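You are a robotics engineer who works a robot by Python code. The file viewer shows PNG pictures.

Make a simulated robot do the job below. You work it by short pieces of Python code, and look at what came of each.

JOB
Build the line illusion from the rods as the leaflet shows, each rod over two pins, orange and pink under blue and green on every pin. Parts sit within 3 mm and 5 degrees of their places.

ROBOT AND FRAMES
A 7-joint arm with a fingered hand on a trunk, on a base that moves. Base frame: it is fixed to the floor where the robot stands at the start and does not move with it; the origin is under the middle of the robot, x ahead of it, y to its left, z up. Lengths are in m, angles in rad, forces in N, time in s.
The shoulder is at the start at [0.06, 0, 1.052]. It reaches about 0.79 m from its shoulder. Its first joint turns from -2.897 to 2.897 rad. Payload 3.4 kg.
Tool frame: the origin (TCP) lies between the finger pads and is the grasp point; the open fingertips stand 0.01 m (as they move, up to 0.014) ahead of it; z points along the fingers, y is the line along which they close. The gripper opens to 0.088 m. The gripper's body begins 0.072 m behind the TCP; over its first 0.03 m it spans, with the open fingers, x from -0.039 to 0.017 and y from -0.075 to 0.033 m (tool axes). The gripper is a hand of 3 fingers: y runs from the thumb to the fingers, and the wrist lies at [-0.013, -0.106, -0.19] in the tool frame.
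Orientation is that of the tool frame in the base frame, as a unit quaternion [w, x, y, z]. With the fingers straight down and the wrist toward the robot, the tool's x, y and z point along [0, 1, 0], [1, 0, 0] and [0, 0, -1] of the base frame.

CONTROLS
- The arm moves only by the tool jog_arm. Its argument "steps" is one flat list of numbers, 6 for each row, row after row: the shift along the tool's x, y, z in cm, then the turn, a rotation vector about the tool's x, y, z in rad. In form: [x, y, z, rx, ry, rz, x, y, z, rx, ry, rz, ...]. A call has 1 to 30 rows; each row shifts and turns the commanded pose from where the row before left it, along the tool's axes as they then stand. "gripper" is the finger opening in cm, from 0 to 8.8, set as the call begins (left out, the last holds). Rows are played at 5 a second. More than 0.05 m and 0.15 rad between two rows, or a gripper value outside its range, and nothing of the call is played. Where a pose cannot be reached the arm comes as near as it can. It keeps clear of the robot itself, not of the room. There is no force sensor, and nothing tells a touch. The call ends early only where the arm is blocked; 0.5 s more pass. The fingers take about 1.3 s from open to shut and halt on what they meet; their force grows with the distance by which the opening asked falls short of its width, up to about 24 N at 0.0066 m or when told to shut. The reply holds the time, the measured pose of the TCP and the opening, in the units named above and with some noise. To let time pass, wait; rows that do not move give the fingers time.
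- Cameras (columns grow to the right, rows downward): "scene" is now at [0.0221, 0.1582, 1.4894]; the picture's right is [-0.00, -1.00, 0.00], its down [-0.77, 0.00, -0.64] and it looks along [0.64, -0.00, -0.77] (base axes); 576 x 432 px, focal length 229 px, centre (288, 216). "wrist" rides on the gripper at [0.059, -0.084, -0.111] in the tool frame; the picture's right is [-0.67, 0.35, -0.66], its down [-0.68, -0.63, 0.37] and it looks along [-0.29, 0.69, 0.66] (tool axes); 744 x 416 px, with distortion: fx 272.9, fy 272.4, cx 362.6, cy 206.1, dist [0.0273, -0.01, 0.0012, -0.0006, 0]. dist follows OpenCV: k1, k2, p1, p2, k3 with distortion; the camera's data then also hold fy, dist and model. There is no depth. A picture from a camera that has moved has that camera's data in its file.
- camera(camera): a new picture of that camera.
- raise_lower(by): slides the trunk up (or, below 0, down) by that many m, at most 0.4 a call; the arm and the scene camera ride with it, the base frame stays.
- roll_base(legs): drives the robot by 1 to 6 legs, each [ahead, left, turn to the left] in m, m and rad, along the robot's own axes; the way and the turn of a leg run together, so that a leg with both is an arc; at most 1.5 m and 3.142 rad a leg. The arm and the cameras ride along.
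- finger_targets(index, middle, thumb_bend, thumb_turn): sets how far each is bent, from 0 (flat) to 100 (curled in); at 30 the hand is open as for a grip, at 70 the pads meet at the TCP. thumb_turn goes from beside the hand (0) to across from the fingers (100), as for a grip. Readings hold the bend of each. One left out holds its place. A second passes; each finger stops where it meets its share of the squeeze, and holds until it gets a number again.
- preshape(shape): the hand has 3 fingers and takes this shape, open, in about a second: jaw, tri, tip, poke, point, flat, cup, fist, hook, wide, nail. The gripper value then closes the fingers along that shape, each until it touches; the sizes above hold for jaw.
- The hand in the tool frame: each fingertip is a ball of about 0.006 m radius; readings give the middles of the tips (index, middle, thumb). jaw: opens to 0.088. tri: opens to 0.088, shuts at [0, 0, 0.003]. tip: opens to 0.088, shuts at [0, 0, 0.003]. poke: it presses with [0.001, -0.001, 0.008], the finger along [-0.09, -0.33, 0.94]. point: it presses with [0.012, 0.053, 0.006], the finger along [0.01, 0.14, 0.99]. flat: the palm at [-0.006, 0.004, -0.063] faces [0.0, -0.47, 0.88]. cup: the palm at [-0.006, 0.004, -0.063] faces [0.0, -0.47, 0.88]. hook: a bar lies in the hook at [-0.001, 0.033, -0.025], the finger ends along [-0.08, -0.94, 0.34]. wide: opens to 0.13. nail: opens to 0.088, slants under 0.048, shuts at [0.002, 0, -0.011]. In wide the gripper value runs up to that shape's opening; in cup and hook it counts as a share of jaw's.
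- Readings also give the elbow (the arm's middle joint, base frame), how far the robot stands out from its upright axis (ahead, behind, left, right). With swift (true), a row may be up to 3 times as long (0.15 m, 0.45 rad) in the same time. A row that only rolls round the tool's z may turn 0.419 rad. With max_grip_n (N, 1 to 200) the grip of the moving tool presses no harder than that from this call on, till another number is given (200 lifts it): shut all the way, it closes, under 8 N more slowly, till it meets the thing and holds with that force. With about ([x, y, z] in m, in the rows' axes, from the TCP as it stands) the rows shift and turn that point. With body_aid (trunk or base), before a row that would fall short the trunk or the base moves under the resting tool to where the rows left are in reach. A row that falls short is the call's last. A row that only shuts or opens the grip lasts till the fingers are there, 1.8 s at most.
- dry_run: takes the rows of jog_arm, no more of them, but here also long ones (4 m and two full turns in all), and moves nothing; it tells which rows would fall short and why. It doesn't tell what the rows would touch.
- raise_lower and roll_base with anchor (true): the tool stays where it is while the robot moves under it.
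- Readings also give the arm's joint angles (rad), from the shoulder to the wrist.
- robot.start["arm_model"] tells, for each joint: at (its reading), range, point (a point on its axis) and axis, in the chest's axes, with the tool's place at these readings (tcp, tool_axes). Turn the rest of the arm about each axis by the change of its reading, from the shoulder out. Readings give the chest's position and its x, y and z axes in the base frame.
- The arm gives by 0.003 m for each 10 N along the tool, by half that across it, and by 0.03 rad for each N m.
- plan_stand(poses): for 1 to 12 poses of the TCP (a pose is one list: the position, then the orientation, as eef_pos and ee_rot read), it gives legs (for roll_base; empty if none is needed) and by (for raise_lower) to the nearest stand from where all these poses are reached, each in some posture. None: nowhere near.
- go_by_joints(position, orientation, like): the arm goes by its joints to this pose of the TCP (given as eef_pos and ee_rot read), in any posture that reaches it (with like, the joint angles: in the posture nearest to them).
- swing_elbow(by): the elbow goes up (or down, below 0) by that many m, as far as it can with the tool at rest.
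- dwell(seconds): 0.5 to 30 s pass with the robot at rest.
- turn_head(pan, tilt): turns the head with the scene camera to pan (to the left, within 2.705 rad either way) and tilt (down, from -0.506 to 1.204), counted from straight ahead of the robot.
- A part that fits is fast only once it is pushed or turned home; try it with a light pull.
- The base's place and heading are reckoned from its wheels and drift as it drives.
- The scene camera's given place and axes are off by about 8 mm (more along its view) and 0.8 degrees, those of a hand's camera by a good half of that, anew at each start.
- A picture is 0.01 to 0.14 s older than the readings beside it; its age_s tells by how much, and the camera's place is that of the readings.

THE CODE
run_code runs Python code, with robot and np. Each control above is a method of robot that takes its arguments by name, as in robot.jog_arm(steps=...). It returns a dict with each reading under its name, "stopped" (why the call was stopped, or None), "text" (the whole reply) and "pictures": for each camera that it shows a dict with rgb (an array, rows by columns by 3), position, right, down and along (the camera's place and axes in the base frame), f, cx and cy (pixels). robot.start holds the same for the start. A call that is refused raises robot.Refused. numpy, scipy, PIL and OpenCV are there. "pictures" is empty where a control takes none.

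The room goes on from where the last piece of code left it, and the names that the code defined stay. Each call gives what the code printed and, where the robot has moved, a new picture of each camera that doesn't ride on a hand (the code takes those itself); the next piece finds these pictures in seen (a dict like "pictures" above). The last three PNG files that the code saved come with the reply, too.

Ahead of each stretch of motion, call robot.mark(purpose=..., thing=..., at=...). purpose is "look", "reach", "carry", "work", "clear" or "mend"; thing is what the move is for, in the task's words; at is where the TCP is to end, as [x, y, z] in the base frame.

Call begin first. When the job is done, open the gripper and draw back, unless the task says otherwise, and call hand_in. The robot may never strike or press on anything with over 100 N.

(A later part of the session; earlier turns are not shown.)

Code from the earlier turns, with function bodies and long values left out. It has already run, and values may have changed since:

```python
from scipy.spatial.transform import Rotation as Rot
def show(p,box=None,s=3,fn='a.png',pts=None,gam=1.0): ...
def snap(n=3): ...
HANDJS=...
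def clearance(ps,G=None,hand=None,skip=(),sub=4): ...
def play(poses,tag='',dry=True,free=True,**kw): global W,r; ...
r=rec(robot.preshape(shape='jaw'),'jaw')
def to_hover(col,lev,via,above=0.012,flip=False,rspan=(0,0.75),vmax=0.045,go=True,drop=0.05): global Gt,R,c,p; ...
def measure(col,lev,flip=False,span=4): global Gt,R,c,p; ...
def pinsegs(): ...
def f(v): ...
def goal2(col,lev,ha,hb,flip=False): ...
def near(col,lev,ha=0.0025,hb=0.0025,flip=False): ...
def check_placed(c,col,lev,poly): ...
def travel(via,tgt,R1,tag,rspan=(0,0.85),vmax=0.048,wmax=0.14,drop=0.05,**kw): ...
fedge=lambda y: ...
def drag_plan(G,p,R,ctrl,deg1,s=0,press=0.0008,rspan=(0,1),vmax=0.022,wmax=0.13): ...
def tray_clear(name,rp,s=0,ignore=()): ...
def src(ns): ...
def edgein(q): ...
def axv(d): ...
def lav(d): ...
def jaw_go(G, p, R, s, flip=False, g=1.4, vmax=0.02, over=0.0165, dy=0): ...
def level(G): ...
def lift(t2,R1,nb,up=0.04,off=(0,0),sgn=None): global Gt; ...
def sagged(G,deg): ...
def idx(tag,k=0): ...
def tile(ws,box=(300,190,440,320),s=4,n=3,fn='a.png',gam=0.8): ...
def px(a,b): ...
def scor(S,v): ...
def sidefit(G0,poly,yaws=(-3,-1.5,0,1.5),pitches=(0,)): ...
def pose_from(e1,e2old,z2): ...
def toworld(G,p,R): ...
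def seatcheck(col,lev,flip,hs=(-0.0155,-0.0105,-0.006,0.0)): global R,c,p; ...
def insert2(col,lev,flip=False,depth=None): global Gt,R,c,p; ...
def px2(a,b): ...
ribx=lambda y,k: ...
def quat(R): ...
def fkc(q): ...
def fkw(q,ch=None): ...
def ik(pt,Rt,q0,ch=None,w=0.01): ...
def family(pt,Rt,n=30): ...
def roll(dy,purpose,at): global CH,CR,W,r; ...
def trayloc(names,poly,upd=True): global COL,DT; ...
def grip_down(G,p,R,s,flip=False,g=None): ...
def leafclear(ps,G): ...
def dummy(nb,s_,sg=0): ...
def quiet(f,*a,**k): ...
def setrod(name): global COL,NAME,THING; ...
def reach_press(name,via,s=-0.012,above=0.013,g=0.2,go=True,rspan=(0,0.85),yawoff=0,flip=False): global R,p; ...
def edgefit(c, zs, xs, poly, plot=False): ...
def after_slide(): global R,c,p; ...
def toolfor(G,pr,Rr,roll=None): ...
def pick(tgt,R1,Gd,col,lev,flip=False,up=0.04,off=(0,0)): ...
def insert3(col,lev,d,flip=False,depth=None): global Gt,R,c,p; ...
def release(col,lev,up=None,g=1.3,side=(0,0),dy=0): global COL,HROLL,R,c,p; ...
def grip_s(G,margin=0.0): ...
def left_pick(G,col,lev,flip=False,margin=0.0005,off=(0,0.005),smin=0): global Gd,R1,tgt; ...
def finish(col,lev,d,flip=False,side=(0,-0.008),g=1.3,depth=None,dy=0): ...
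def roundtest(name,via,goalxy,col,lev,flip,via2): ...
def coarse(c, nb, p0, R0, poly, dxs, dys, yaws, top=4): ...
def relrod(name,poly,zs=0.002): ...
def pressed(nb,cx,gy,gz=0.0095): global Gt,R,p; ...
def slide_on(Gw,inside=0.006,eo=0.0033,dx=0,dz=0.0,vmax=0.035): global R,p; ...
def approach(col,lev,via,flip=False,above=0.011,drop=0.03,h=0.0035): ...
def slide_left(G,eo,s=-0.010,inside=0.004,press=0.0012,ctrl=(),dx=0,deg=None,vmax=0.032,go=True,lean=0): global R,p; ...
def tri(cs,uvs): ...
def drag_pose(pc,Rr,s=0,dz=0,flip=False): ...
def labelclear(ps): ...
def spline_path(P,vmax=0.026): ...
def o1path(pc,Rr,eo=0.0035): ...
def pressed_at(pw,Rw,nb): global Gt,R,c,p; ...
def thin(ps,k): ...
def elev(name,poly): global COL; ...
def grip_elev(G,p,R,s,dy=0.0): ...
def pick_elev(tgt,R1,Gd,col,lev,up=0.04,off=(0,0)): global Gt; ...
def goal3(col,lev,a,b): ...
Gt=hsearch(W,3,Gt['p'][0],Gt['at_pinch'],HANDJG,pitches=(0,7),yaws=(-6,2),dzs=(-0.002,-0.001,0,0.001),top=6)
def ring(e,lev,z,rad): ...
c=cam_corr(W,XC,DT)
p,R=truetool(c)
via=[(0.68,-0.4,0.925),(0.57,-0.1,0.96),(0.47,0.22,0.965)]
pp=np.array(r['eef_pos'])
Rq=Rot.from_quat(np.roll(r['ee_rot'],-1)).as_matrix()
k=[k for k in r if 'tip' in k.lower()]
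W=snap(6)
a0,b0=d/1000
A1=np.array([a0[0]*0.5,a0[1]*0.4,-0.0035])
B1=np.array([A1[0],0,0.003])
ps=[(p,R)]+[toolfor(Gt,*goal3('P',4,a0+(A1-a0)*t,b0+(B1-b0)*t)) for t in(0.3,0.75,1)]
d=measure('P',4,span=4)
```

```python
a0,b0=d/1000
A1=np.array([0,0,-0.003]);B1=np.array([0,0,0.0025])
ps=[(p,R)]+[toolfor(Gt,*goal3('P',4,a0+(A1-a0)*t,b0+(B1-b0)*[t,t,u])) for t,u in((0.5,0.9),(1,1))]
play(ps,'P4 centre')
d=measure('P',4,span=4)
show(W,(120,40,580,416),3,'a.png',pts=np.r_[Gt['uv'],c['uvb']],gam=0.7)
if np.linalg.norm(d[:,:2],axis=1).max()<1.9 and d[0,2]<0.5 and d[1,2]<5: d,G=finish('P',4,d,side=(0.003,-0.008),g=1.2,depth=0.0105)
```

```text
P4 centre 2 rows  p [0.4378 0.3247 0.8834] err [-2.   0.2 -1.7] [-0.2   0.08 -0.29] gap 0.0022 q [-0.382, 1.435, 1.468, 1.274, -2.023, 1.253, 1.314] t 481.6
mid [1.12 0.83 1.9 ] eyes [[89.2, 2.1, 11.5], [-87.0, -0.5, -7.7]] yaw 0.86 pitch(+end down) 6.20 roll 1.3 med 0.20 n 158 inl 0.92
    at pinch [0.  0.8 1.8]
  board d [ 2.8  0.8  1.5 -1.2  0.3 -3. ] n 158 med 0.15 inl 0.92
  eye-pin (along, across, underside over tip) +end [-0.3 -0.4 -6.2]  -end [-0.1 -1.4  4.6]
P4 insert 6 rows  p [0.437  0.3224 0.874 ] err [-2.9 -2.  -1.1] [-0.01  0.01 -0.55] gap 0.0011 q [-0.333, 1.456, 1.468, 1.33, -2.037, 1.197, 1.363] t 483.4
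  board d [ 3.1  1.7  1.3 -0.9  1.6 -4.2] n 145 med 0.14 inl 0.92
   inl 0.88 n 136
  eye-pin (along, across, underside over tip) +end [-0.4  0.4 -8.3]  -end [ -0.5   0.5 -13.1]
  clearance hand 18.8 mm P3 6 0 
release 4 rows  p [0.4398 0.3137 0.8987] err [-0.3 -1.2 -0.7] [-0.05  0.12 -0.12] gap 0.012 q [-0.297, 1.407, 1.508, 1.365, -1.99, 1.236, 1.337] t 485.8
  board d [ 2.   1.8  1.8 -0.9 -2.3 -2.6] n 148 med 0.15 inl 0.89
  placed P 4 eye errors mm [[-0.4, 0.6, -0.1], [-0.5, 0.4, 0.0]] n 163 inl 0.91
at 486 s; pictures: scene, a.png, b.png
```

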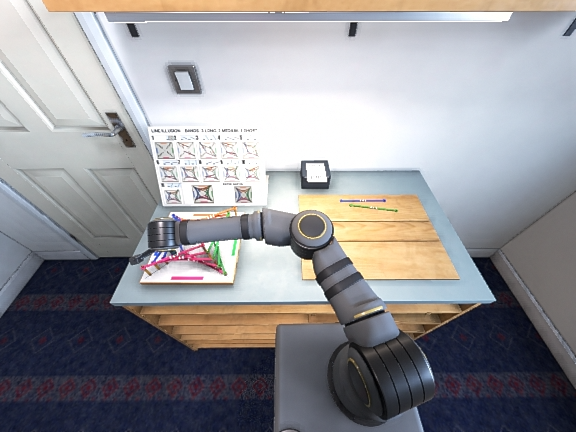

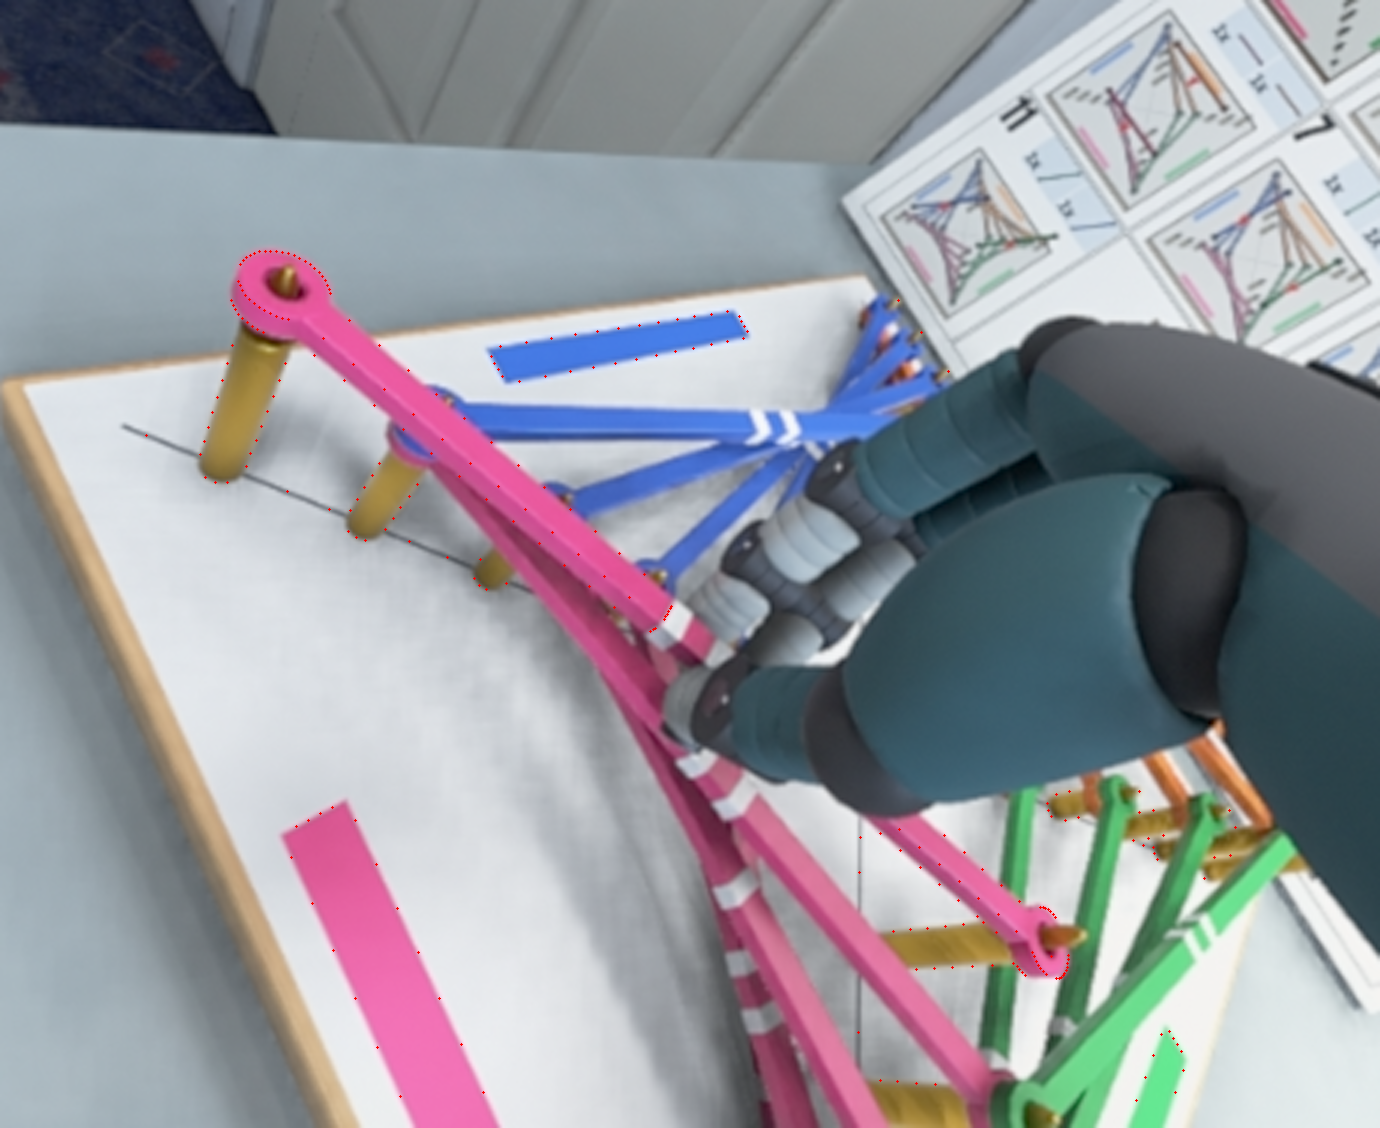

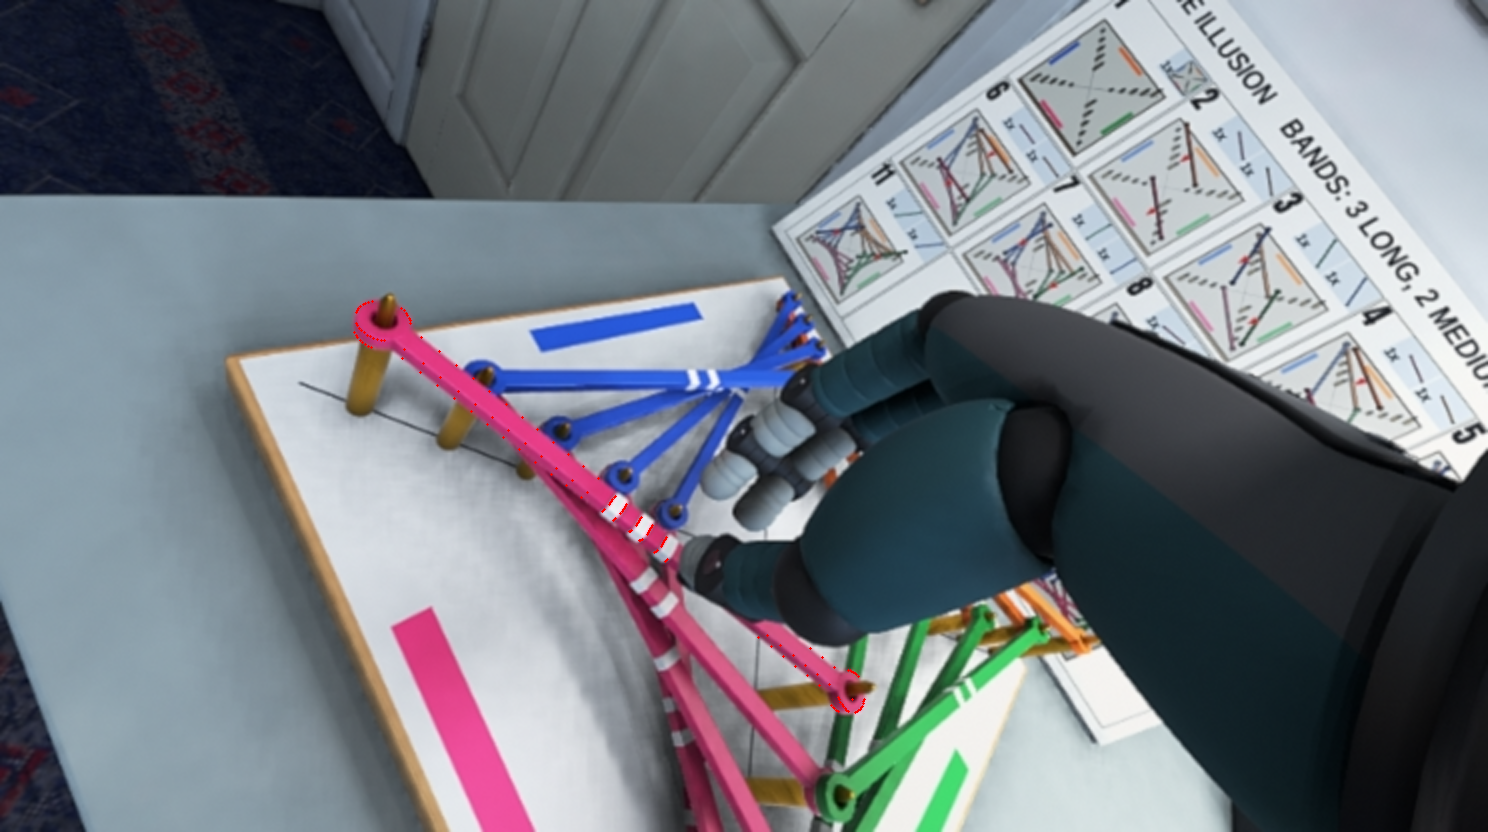

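```python
via1=[(0.47,0.24,0.95),(0.62,0.0,0.95),(0.74,-0.25,0.92)];via=[(0.65,-0.02,0.92),(0.57,0.08,0.96),(0.55,0.18,0.96)]
roundtest('G3a',via1,(0.715,-0.052),'G',4,False,via)
ps=reach_press('G3a',via1,s=-0.007,above=0.012,go=False);labelclear(ps)
G=reach_press('G3a',via1,s=-0.007,above=0.012)
show(W,None,2,'a.png',pts=G['uv']);trayloc(['B3a'],HANDJS,upd=False)
ps,rp=slide_left(G,0.003,s=-0.007,inside=0.007,dx=-0.066,vmax=0.036,go=False);print(rp[-1][0]);labelclear(ps)
```

```text
clearance hand 19.1 mm P4 3 0 
23 every row is in reach
fingertips at the last pose, as now bent (base frame): [[0.778, -0.349, 0.829], [0.777, -0.363, 0.83], [0.753, -0.352, 0.831]]
17 every row is in reach
fingertips at the last pose, as now bent (base frame): [[0.548, 0.241, 0.871], [0.561, 0.236, 0.872], [0.544, 0.216, 0.873]]
  clearance hand 19.1 mm P4 3 0 
23 every row is in reach
fingertips at the last pose, as now bent (base frame): [[0.779, -0.344, 0.828], [0.778, -0.358, 0.829], [0.753, -0.347, 0.83]]
  hand clear of box and label by 114.7 mm
  clearance hand 19.1 mm P4 3 0 
G3a hover 22 rows  p [ 0.7664 -0.3476  0.8315] err [-0.7  0.7 -1.4] [-0.26  0.17  0.08] gap 0.0037 q [1.103, 1.595, 1.504, 1.292, -1.859, 0.904, 0.485] t 491.4
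   G3a off map [0.7 2.2 0.6] n 218 inl 0.97
mid [ 763.68 -337.74  811.44] eyes [[769.1, -249.3, 811.5], [758.2, -426.2, 811.4]] yaw 86.48 pitch(+end down) 0.04 roll -1.6 med 0.14 n 218 inl 0.97
   B3a [[1.0, 1.8, 0.6], [-0.5, 1.6, 0.6]] 157 0.98
  rod clear 14.4 mm of B3a | press point 38.3 mm from B3a
every row is in reach
fingertips at the last pose, as now bent (base frame): [[0.727, -0.057, 0.826], [0.726, -0.071, 0.826], [0.712, -0.061, 0.827]]
[ 0.7152 -0.0522  0.8114]
  hand clear of box and label by 57.5 mm
at 491 s; pictures: scene, a.png
```

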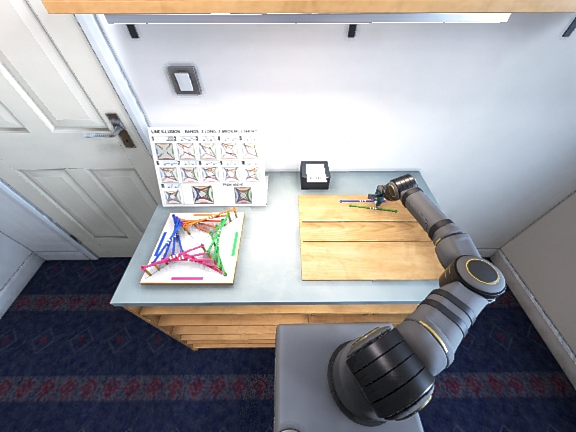

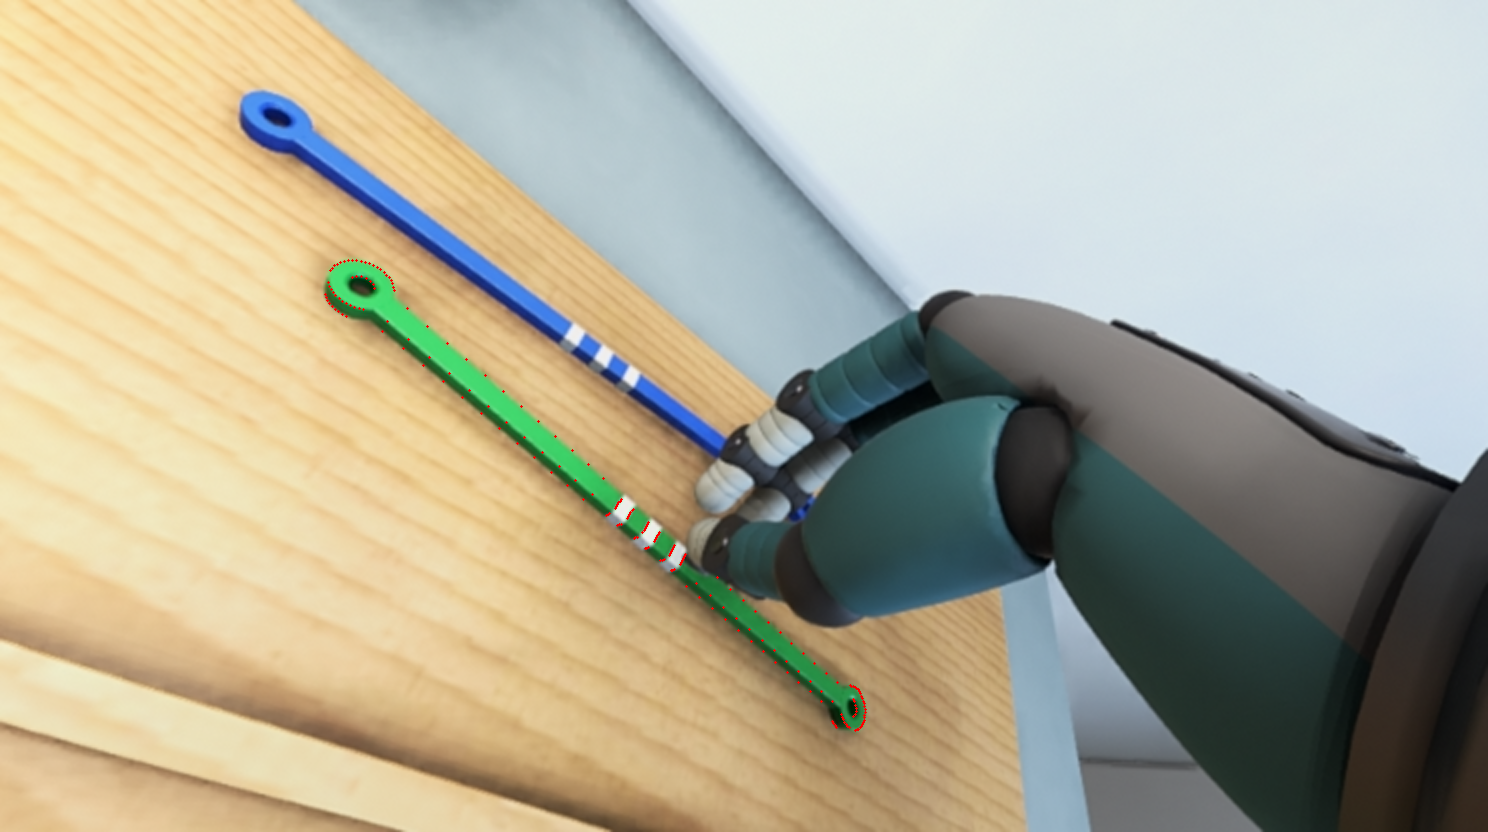

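```python
G=slide_left(G,0.0035,s=-0.007,inside=0.007,dx=-0.066,vmax=0.036)
```

```text
rod clear 14.4 mm of B3a | press point 38.3 mm from B3a
G3a slide 17 rows  p [ 0.72   -0.059   0.8281] err [-0.4  0.  -1.1] [ 0.29  0.06 -0.06] gap 0.0039 q [0.618, 1.557, 1.47, 1.527, -2.155, 1.21, 1.239] t 495.5
   G3a off map [1.7 0.7 0.3] n 214 inl 0.92
   edge offset 4.0 mm, n 38, spread 0.2
mid [716.93 -51.03 811.14] eyes [[722.1, 37.4, 811.4], [711.8, -139.5, 810.9]] yaw 86.67 pitch(+end down) 0.14 roll -1.6 med 0.16 n 214 inl 0.92
   middle inside the edge by 7.0 mm
at 496 s; pictures: scene, a.png
```

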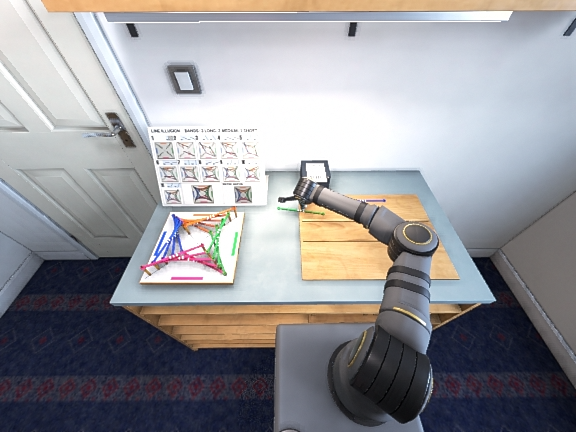

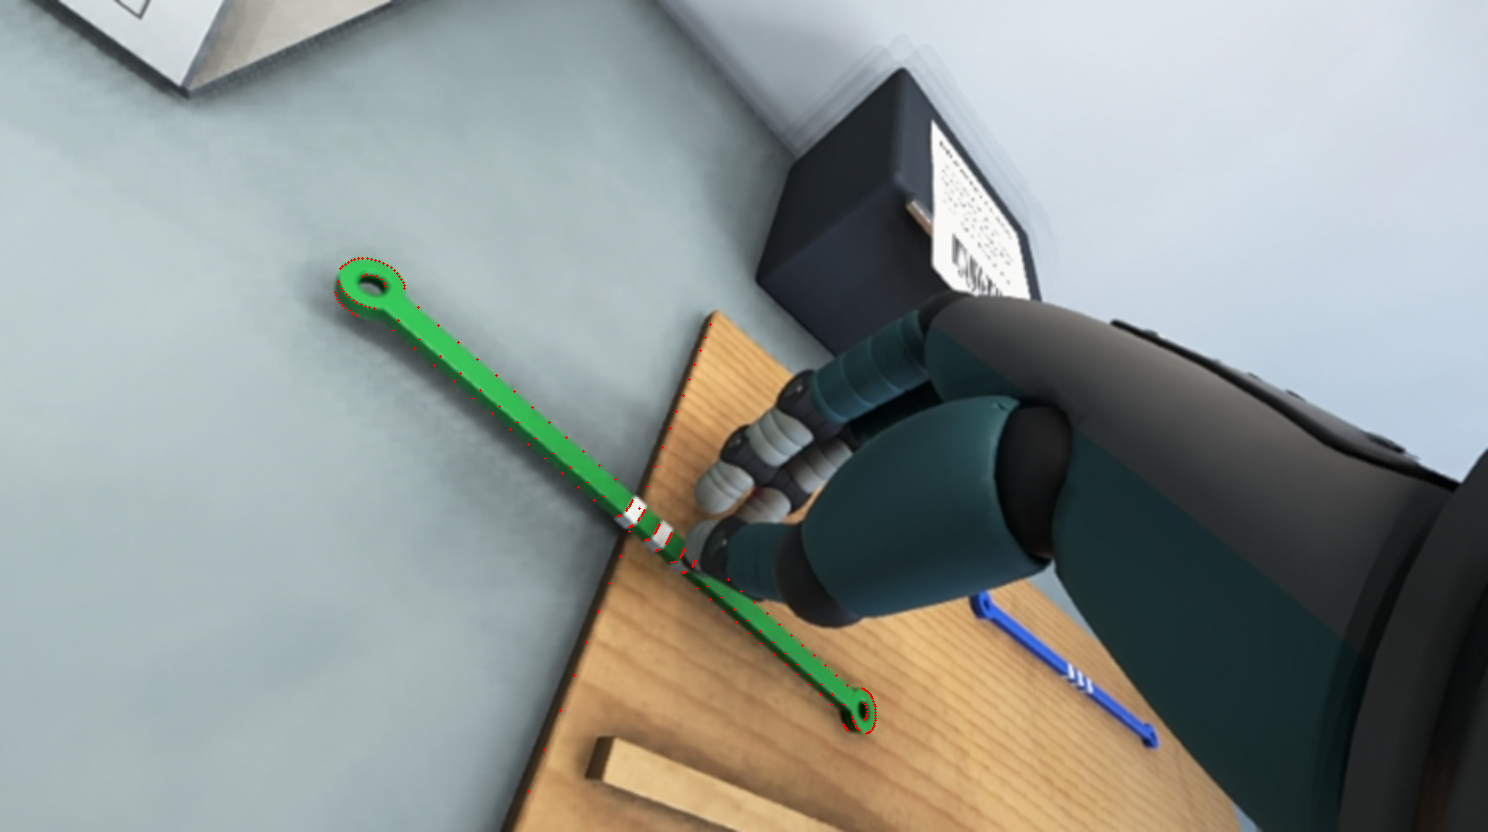

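```python
left_pick(G,'G',4,off=(-0.01,0.0))
via=[(0.64,-0.02,0.92),(0.565,0.08,0.96),(0.55,0.18,0.965)]
ps=to_hover('G',4,via,above=0.014,go=False,drop=0.05);leafclear(ps,Gt)
for h in(-0.0085,):
    b=toolfor(Gt,*goal2('G',4,h,h));print(h,end='');clearance([b,b])
show(W,None,2,'a.png',pts=Gt['uv']);print(r['fingertips'])
```

```text
jaw down 5 rows  p [ 0.7158 -0.0252  0.8131] err [-1.5 -1.4  0.4] [-0.12  0.03  0.23] gap 0.0156 q [0.513, 1.602, 1.45, 1.468, -2.215, 1.218, 1.299] t 497.1
   at pinch [0.  1.  2.1] inl 0.96 148
mid [-27.12   1.05   2.12] eyes [[61.5, 0.9, 2.1], [-115.7, 1.2, 2.1]] yaw -0.10 pitch(+end down) -0.02 roll 0.9 med 0.17 n 148 inl 0.96
close 4 rows  p [ 0.7159 -0.0252  0.8134] err [-1.5 -1.4  1.1] [-0.14  0.03  0.23] gap 0.006 q [0.513, 1.6, 1.45, 1.468, -2.215, 1.218, 1.299] t 498.6
mid [-27.13   0.23   1.91] eyes [[61.2, 7.2, 2.0], [-115.5, -6.7, 1.9]] yaw 4.50 pitch(+end down) 0.04 roll -4.2 med 0.14 n 156 inl 0.96
    at pinch [0.  2.4 1.9]
lift 4 rows  p [ 0.7071 -0.0251  0.8541] err [-0.2 -1.4  1.8] [-0.21  0.12  0.17] gap 0.0058 q [0.546, 1.513, 1.504, 1.541, -2.131, 1.283, 1.292] t 499.9
mid [-27.07   0.53   2.69] eyes [[61.4, 5.7, 0.9], [-115.5, -4.7, 4.5]] yaw 3.37 pitch(+end down) -1.16 roll -3.9 med 0.16 n 155 inl 0.98
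    at pinch [-0.   2.1  2.1]
  clearance hand 23.7 mm G3 6 16 | rod 13.3 mm (np.str_('SE4'), 16)
  rows 17 yaw 72.7
every row is in reach
fingertips at the last pose, as now bent (base frame): [[0.54, 0.236, 0.895], [0.555, 0.231, 0.896], [0.54, 0.221, 0.896]]
  ahead of the leaflet foot by 66 mm
-0.0085  clearance hand 1.2 mm G3 6 0 
[[0.0051, 0.0067, 0.0031], [-0.0105, 0.0069, 0.0031], [0.0012, -0.0071, 0.001]]
at 500 s; pictures: scene, a.png
```

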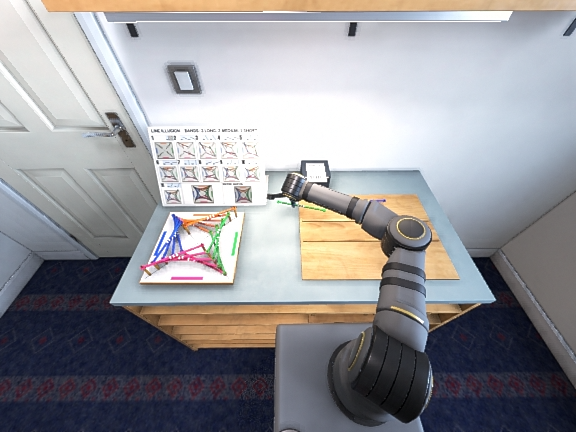

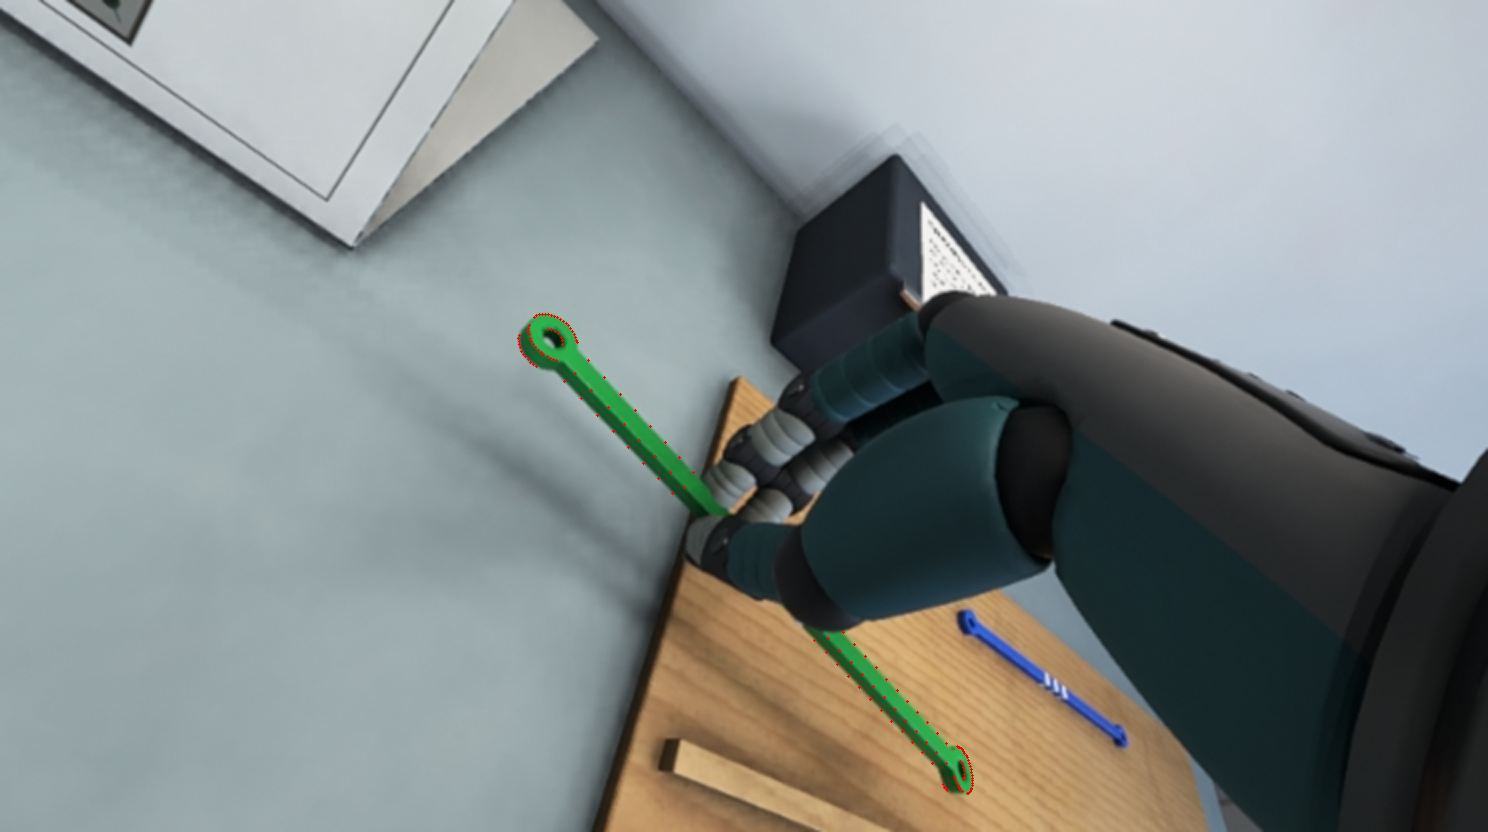

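```python
L_=[v for k,v in globals().items() if k in('LOG','REC','RECS','HIST')];print(len(L_))
for i,e in enumerate(L_[0]):
    t,x=(e[0],e[1]) if isinstance(e,(tuple,list)) else(e.get('tag'),e)
    if t=='lift' or ('hover' in str(t) and len(str(t).split()[0])==2): print(i,t,x['clock'],x['finger_gap'],(np.array(x['fingertips'])*1000).round(1).tolist())
```

```text
1
5 lift 9.3 0.0017 [[2.6, 4.6, -10.8], [-7.3, -1.7, -47.1], [2.4, -8.7, -11.7]]
13 lift 21.1 0.0 [[4.6, 3.8, 2.8], [-8.1, 4.3, 1.1], [-0.2, -3.4, 1.9]]
18 lift 28.6 0.0024 [[4.0, 6.0, -11.6], [-6.9, -2.7, -47.9], [2.1, -8.4, -12.1]]
19 lift 29.9 0.0001 [[3.3, 6.5, -9.6], [-6.9, -2.0, -49.6], [3.2, -7.7, -11.6]]
29 lift 49.8 0.0019 [[4.8, 7.4, 3.8], [-8.7, 6.7, 2.6], [-0.6, -9.1, 2.6]]
30 O3 hover 51.9 0.0019 [[4.8, 7.4, 3.8], [-9.6, 8.5, 3.5], [-0.6, -9.1, 2.6]]
38 lift 67.4 0.0025 [[3.3, 5.4, -10.3], [-7.2, -2.6, -45.5], [2.2, -8.4, -12.0]]
45 lift 82.9 0.0044 [[5.4, 6.4, 2.1], [-9.4, 7.2, 3.4], [0.4, -9.3, 2.8]]
46 P0 hover 86.7 0.0024 [[5.3, 6.2, 3.7], [-9.4, 7.2, 3.4], [0.4, -9.3, 2.8]]
59 lift 110.6 0.0037 [[4.5, 7.4, 3.7], [-8.9, 8.6, 4.1], [-0.2, -9.4, 2.1]]
60 G0 hover 116.7 0.0027 [[4.5, 7.4, 3.7], [-10.4, 7.3, 3.5], [0.2, -8.9, 2.9]]
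68 lift 130.5 0.0034 [[4.0, 6.2, 3.0], [-8.2, 7.8, 3.2], [0.1, -8.7, 1.7]]
69 G0 hover 132.3 0.0019 [[5.1, 5.5, 3.5], [-8.2, 7.8, 3.2], [0.1, -8.7, 1.7]]
77 lift 149.6 0.0063 [[5.0, 6.3, 2.9], [-9.3, 7.8, 3.2], [0.6, -7.6, 2.0]]
79 B0 hover 157.0 0.006 [[5.0, 6.3, 2.9], [-8.8, 7.5, 2.1], [1.2, -6.8, 2.1]]
88 lift 174.8 0.0051 [[5.2, 6.1, 3.1], [-10.4, 7.3, 2.3], [0.4, -8.3, 2.3]]
89 O1 hover 178.9 0.0042 [[5.2, 6.1, 3.1], [-9.0, 8.1, 2.4], [0.4, -8.3, 2.3]]
97 lift 195.1 0.0064 [[5.7, 7.7, 2.4], [-8.7, 8.0, 2.4], [-0.2, -6.8, 2.1]]
98 P1 hover 198.7 0.0057 [[5.7, 7.7, 2.4], [-9.0, 8.0, 1.9], [-0.2, -6.8, 2.1]]
106 lift 214.4 0.0019 [[5.0, 7.7, 3.1], [-9.2, 8.4, 4.1], [-0.4, -8.1, 3.5]]
107 B1 hover 220.1 0.0024 [[4.5, 7.6, 3.6], [-8.7, 7.0, 3.2], [1.9, -7.2, 2.8]]
116 lift 240.0 0.0047 [[4.8, 7.4, 3.0], [-10.0, 7.0, 3.4], [0.4, -6.7, 2.0]]
117 G1 hover 244.8 0.0035 [[6.2, 6.5, 2.8], [-9.4, 6.9, 3.0], [0.2, -7.6, 2.6]]
122 P1 hover 254.9 0.0007 [[4.5, 7.1, 3.1], [-10.0, 7.3, 3.8], [0.4, -7.2, 3.0]]
127 lift 264.7 0.0049 [[5.2, 8.2, 3.1], [-9.2, 7.1, 3.2], [-0.1, -7.6, 1.9]]
128 P2 hover 268.3 0.0029 [[5.2, 8.2, 3.1], [-8.5, 7.7, 2.4], [-0.1, -7.6, 1.9]]
132 O1 hover 278.4 0.0013 [[4.6, 6.6, 3.8], [-9.0, 7.4, 3.4], [0.6, -8.0, 3.6]]
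137 lift 288.3 0.0022 [[4.9, 5.9, 3.9], [-10.1, 5.2, 3.5], [0.9, -9.6, 1.8]]
138 O2 hover 291.7 0.0024 [[4.9, 5.9, 3.9], [-9.3, 5.7, 4.7], [0.3, -10.7, 2.3]]
142 B1 hover 301.5 0.0039 [[5.1, 7.4, 4.3], [-9.0, 6.7, 3.1], [0.3, -8.0, 2.9]]
146 lift 310.5 0.0045 [[4.3, 5.2, 3.2], [-9.4, 8.2, 3.4], [-0.1, -7.6, 1.4]]
147 B2 hover 314.8 0.0039 [[4.3, 5.2, 3.2], [-8.7, 7.6, 2.0], [-0.1, -7.6, 1.4]]
151 G1 hover 326.5 0.0045 [[5.0, 6.2, 1.8], [-8.5, 4.6, 2.3], [0.3, -3.1, 0.6]]
155 lift 335.5 0.0047 [[4.9, 5.8, 3.8], [-9.0, 8.2, 3.3], [-0.5, -7.5, 2.2]]
156 G2 hover 340.0 0.0035 [[4.8, 7.0, 2.6], [-9.2, 6.2, 2.7], [-1.1, -7.4, 2.0]]
164 lift 356.1 0.0034 [[3.9, 6.7, 2.8], [-10.4, 6.5, 2.6], [0.2, -8.9, 2.0]]
165 O3 hover 360.1 0.0028 [[4.7, 7.3, 3.6], [-9.2, 6.7, 3.8], [0.2, -8.9, 2.0]]
173 lift 376.9 0.0058 [[4.7, 7.3, 3.0], [-8.1, 6.5, 2.6], [0.1, -7.5, 2.4]]
174 P3 hover 380.6 0.0058 [[4.7, 7.3, 3.0], [-8.1, 6.5, 2.6], [0.1, -7.5, 2.4]]
182 lift 399.8 0.0049 [[4.8, 5.7, 3.0], [-9.6, 6.8, 2.9], [0.0, -8.2, 2.1]]
183 B3 hover 404.6 0.0043 [[4.8, 5.7, 3.0], [-9.6, 6.8, 2.9], [0.5, -7.6, 1.2]]
192 lift 422.9 0.0057 [[4.5, 5.0, 2.7], [-9.5, 8.1, 2.3], [0.2, -7.1, 2.5]]
193 G3 hover 430.2 0.0047 [[4.5, 5.0, 2.7], [-8.8, 8.1, 3.4], [0.2, -7.1, 2.5]]
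201 lift 446.6 0.0047 [[5.5, 6.4, 3.0], [-9.2, 7.3, 2.3], [-0.5, -7.9, 2.2]]
202 O4 hover 450.3 0.0045 [[4.9, 5.4, 3.6], [-10.0, 6.0, 2.6], [-0.5, -7.9, 2.2]]
213 lift 470.9 0.0018 [[5.2, 6.9, 4.0], [-9.0, 7.0, 3.0], [0.1, -7.5, 3.2]]
214 P4 hover 477.7 0.0039 [[4.8, 7.1, 3.4], [-9.0, 7.0, 3.0], [0.1, -7.5, 3.2]]
224 lift 499.9 0.0058 [[5.1, 6.7, 3.1], [-10.5, 6.9, 3.1], [1.2, -7.1, 1.0]]
at 500 s; pictures: none, as the robot has not moved
```

```python
d=approach('G',4,via,False,above=0.014,drop=0.05,h=0.004)
```

```text
clearance hand 23.7 mm G3 6 16 | rod 13.3 mm (np.str_('SE4'), 16)
  rows 17 yaw 72.7
G4 hover 17 rows  p [0.5422 0.2247 0.8996] err [ 0.3 -2.4  0.4] [-0.06  0.1   0.34] gap 0.0059 q [0.094, 1.56, 1.665, 1.396, -1.707, 1.03, 0.188] t 504.7
mid [-27.2    0.73   2.99] eyes [[61.3, 4.2, 0.4], [-115.7, -2.8, 5.6]] yaw 2.28 pitch(+end down) -1.70 roll -2.1 med 0.20 n 154 inl 0.80
    at pinch [-0.   1.8  2.2]
  board d [ 1.4  1.8  0.8  0.1  0.4 -3.9] n 203 med 0.16 inl 0.92
  eye-pin (along, across, underside over tip) +end [-0.1  2.5 15.1]  -end [-0.2  0.9 13. ]
G4 near 3 rows  p [0.5419 0.229  0.8887] err [-2.3  0.9 -1.3] [ 0.16  0.03 -0.84] gap 0.0059 q [0.08, 1.566, 1.642, 1.384, -1.723, 1.014, 0.192] t 505.8
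mid [-27.28   0.88   3.25] eyes [[61.2, 4.4, 0.6], [-115.8, -2.7, 5.9]] yaw 2.30 pitch(+end down) -1.74 roll -2.2 med 0.21 n 154 inl 0.83
    at pinch [-0.   2.   2.4]
  board d [ 2.1  0.5  1.9 -1.5 -1.  -5.4] n 179 med 0.16 inl 0.94
  eye-pin (along, across, underside over tip) +end [ 0.  -0.5  4.3]  -end [-0.1 -2.1  4.3]
at 506 s; pictures: scene, a.png
```

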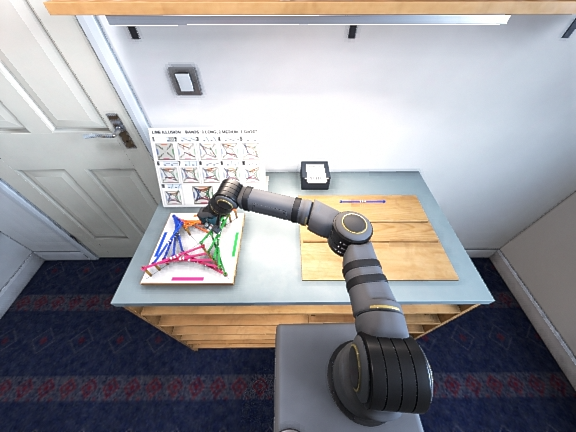

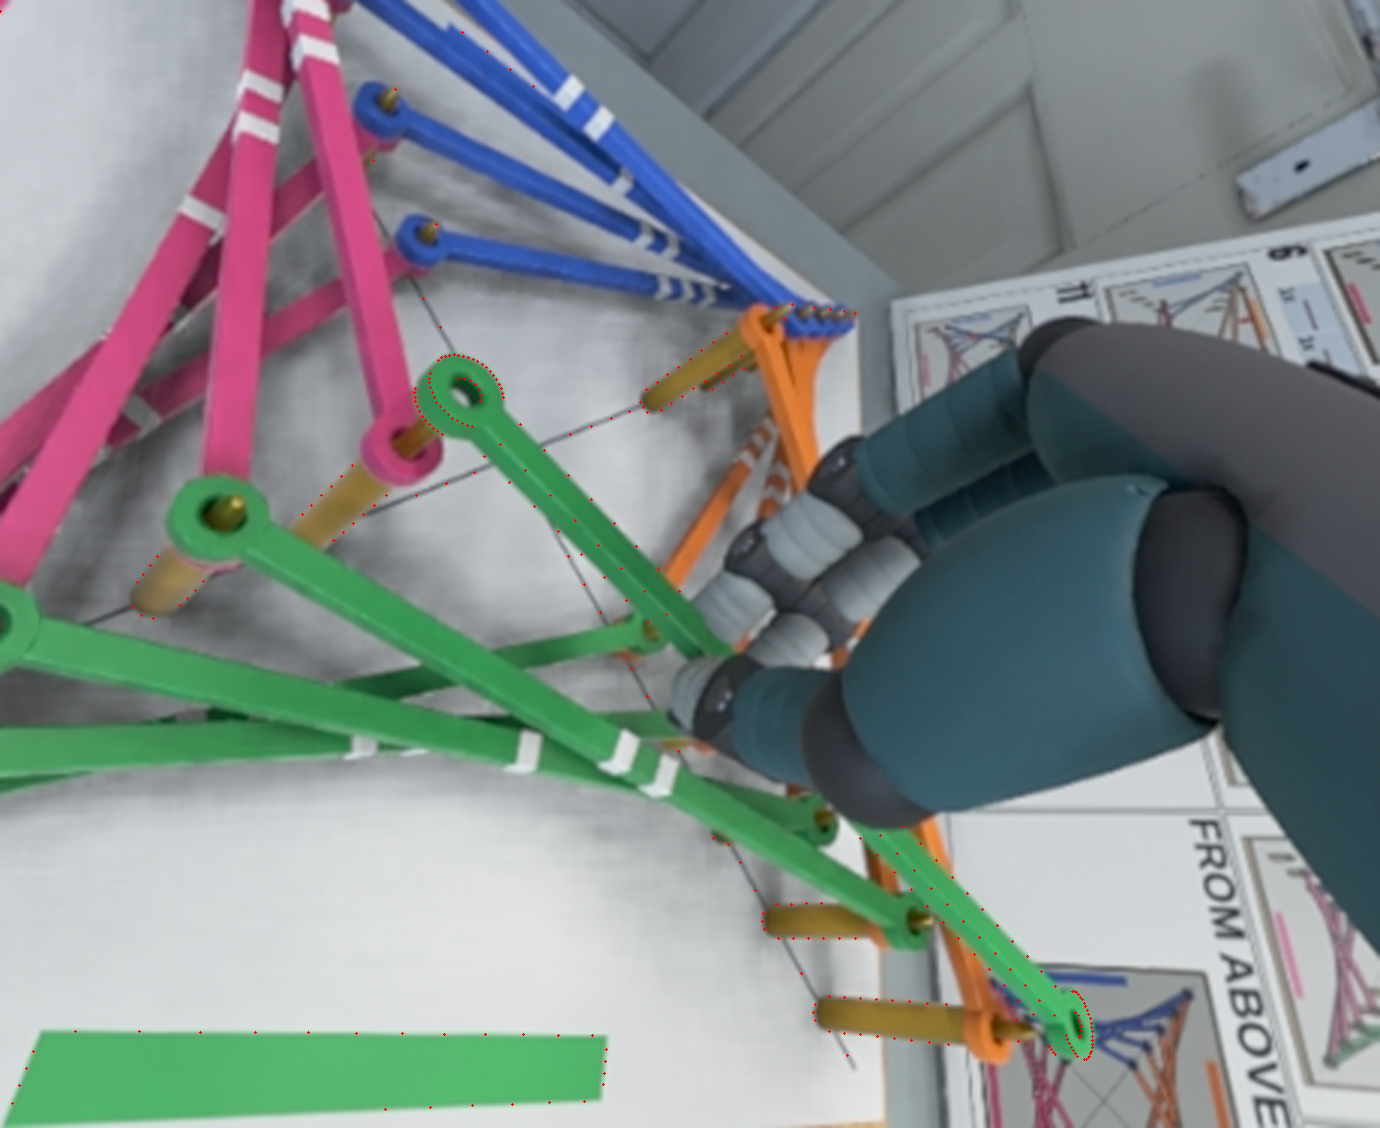

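```python
Wk=W;ck=c
d,G=finish('G',4,d,side=(0.002,-0.008),depth=0.0078,g=1.2)
```

```text
G4 insert 6 rows  p [0.5405 0.227  0.8773] err [-3.6 -1.  -1.1] [ 0.16  0.05 -0.18] gap 0.0059 q [0.087, 1.581, 1.632, 1.4, -1.749, 1.004, 0.213] t 507.4
  board d [ 3.1  1.2  0.6 -2.2 -0.6 -2.8] n 166 med 0.15 inl 0.93
   inl 0.81 n 134
  eye-pin (along, across, underside over tip) +end [ 0.4  0.8 -6.6]  -end [ 0.3  0.6 -9.2]
  clearance hand 15.9 mm G3 6 0 
release 4 rows  p [0.5427 0.2194 0.9003] err [-1.3 -0.5 -1.5] [ 0.36  0.06 -0.14] gap 0.0112 q [0.113, 1.539, 1.66, 1.417, -1.703, 1.037, 0.202] t 509.4
  board d [ 2.7  0.4  1.5 -0.6  0.2 -3.7] n 194 med 0.15 inl 0.94
  placed G 4 eye errors mm [[0.4, -0.7, -1.6], [0.2, 0.6, 0.1]] n 132 inl 0.86
at 509 s; pictures: scene, a.png, b.png
```

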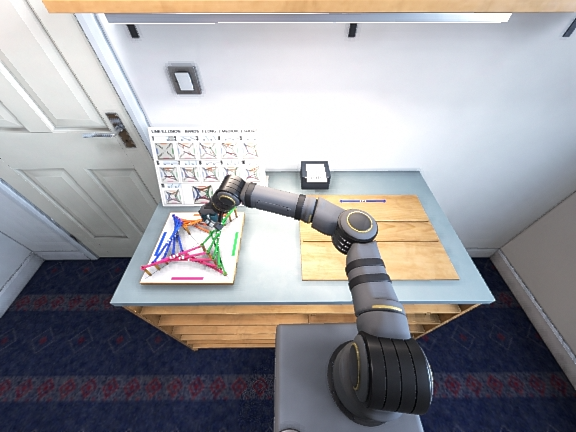

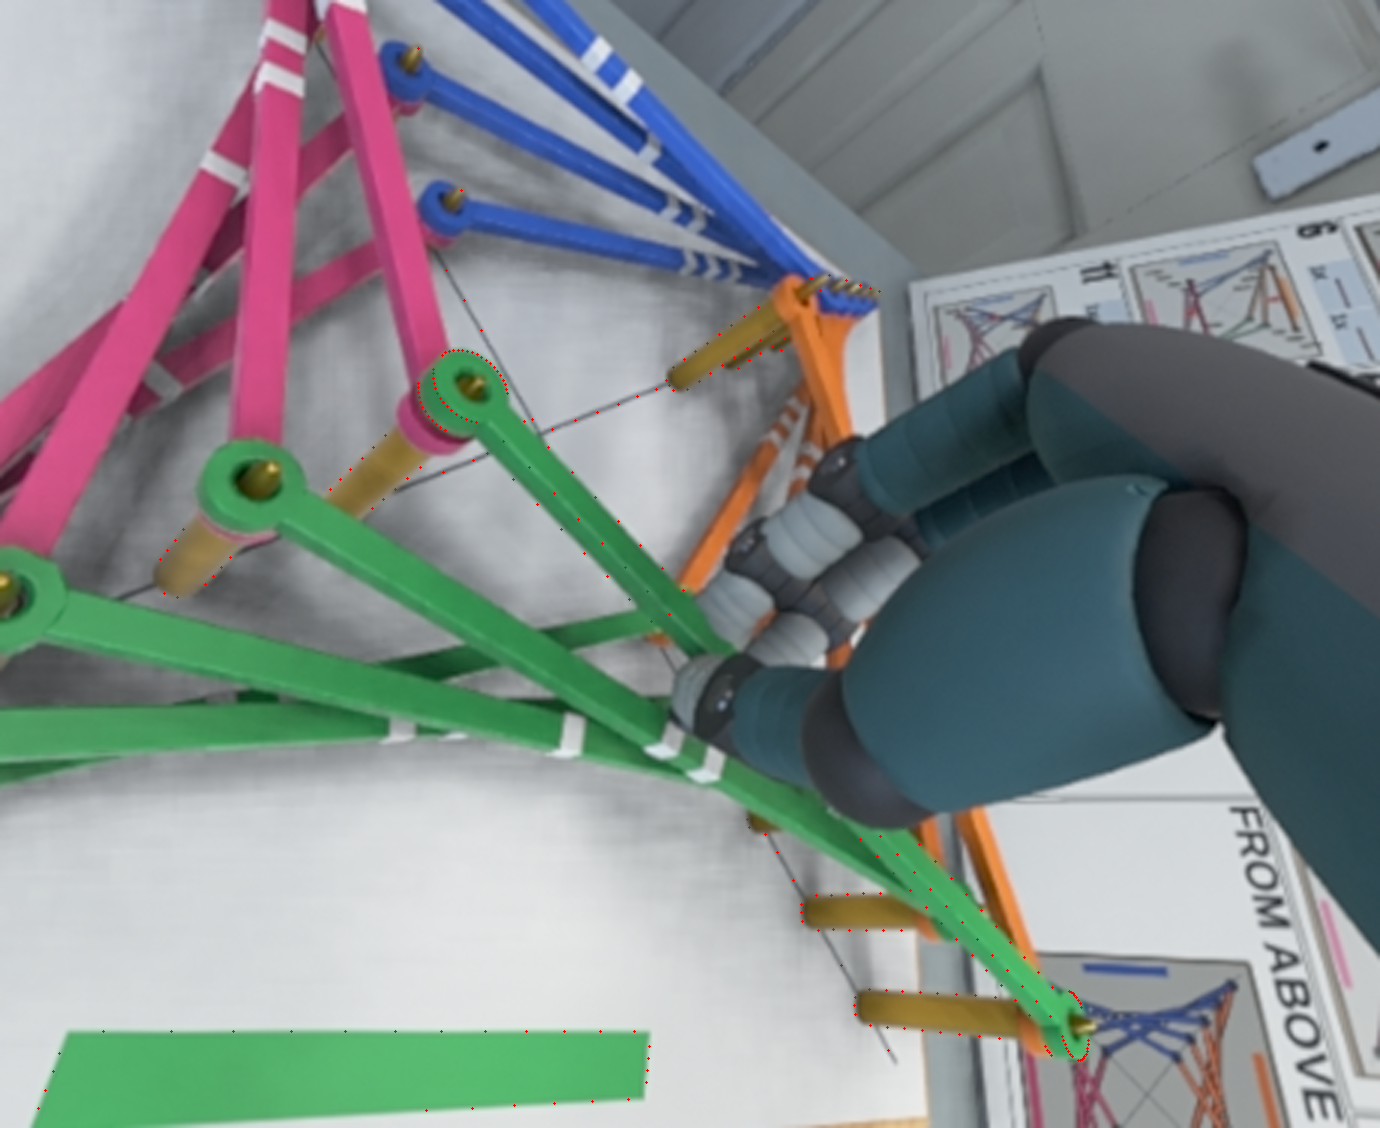

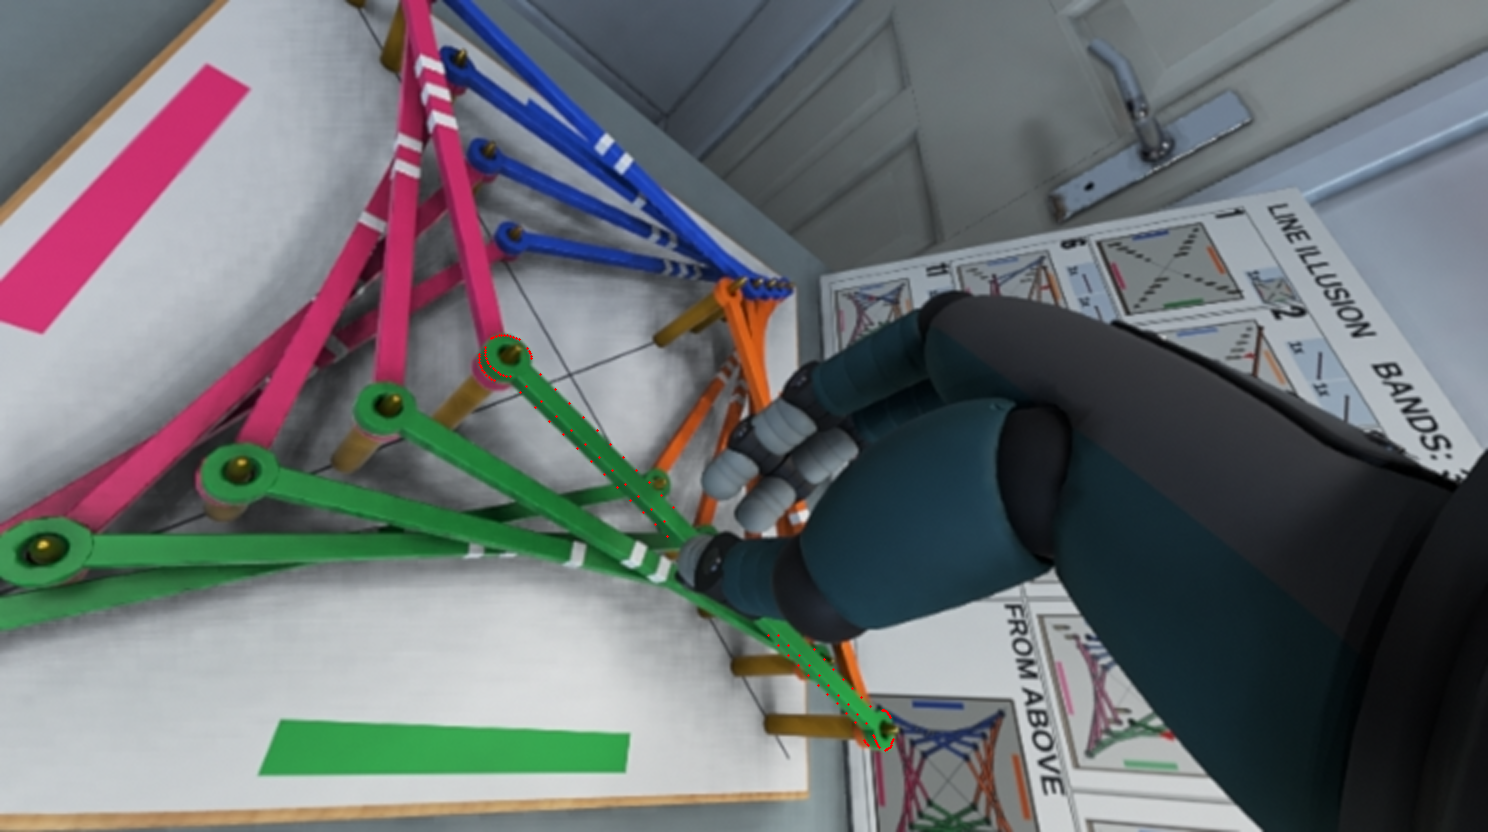

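```python
via1=[(0.56,0.15,0.945),(0.66,-0.05,0.95),(0.77,-0.27,0.92)];via=[(0.64,-0.02,0.92),(0.53,0.10,0.965),(0.47,0.28,0.97)]
roundtest('B3a',via1,(0.72,-0.052),'B',4,False,via)
ps=reach_press('B3a',via1,s=-0.007,above=0.012,go=False);assert labelclear(ps)>0.03
G=reach_press('B3a',via1,s=-0.007,above=0.012)
show(W,None,2,'a.png',pts=G['uv'])
kw=dict(s=-0.007,inside=0.007,dx=-0.05,ctrl=[(0.765,-0.22)],vmax=0.034)
ps,rp=slide_left(G,0.0035,go=False,**kw);print(rp[-1][0]);labelclear(ps)
```

```text
clearance hand 17.0 mm G4 0 0 
19 every row is in reach
fingertips at the last pose, as now bent (base frame): [[0.815, -0.308, 0.831], [0.818, -0.323, 0.831], [0.793, -0.315, 0.831]]
17 every row is in reach
fingertips at the last pose, as now bent (base frame): [[0.453, 0.39, 0.871], [0.468, 0.386, 0.871], [0.45, 0.367, 0.871]]
  clearance hand 17.0 mm G4 0 0 
19 every row is in reach
fingertips at the last pose, as now bent (base frame): [[0.815, -0.303, 0.83], [0.818, -0.318, 0.83], [0.793, -0.311, 0.83]]
  hand clear of box and label by 86.8 mm
  clearance hand 17.0 mm G4 0 0 
B3a hover 18 rows  p [ 0.8036 -0.309   0.8333] err [-1.4  0.   0.5] [-0.03  0.01  0.02] gap 0.002 q [0.89, 1.66, 1.62, 1.012, -1.766, 0.925, 0.159] t 514.0
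   B3a off map [-0.7  1.5  0.6] n 219 inl 0.98
mid [ 799.03 -300.18  811.49] eyes [[789.2, -212.1, 811.5], [808.8, -388.2, 811.5]] yaw 96.36 pitch(+end down) -0.00 roll -1.8 med 0.12 n 219 inl 0.98
Traceback (most recent call last):
  File "code243", line 7, in <module>
    ps,rp=slide_left(G,0.0035,go=False,**kw);print(rp[-1][0]);labelclear(ps)
          ~~~~~~~~~~^^^^^^^^^^^^^^^^^^^^^^^^
  File "code160", line 11, in slide_left
    tray_clear(NAME,rp,s)
    ~~~~~~~~~~^^^^^^^^^^^
  File "code70", line 22, in tray_clear
    print('  rod clear %.1f mm of'%(m[0]*1000),m[1],'| press point %.1f mm from'%(mf[0]*1000),mf[1])
                                               ~^^^
IndexError: tuple index out of range
at 514 s; pictures: scene, a.png
```

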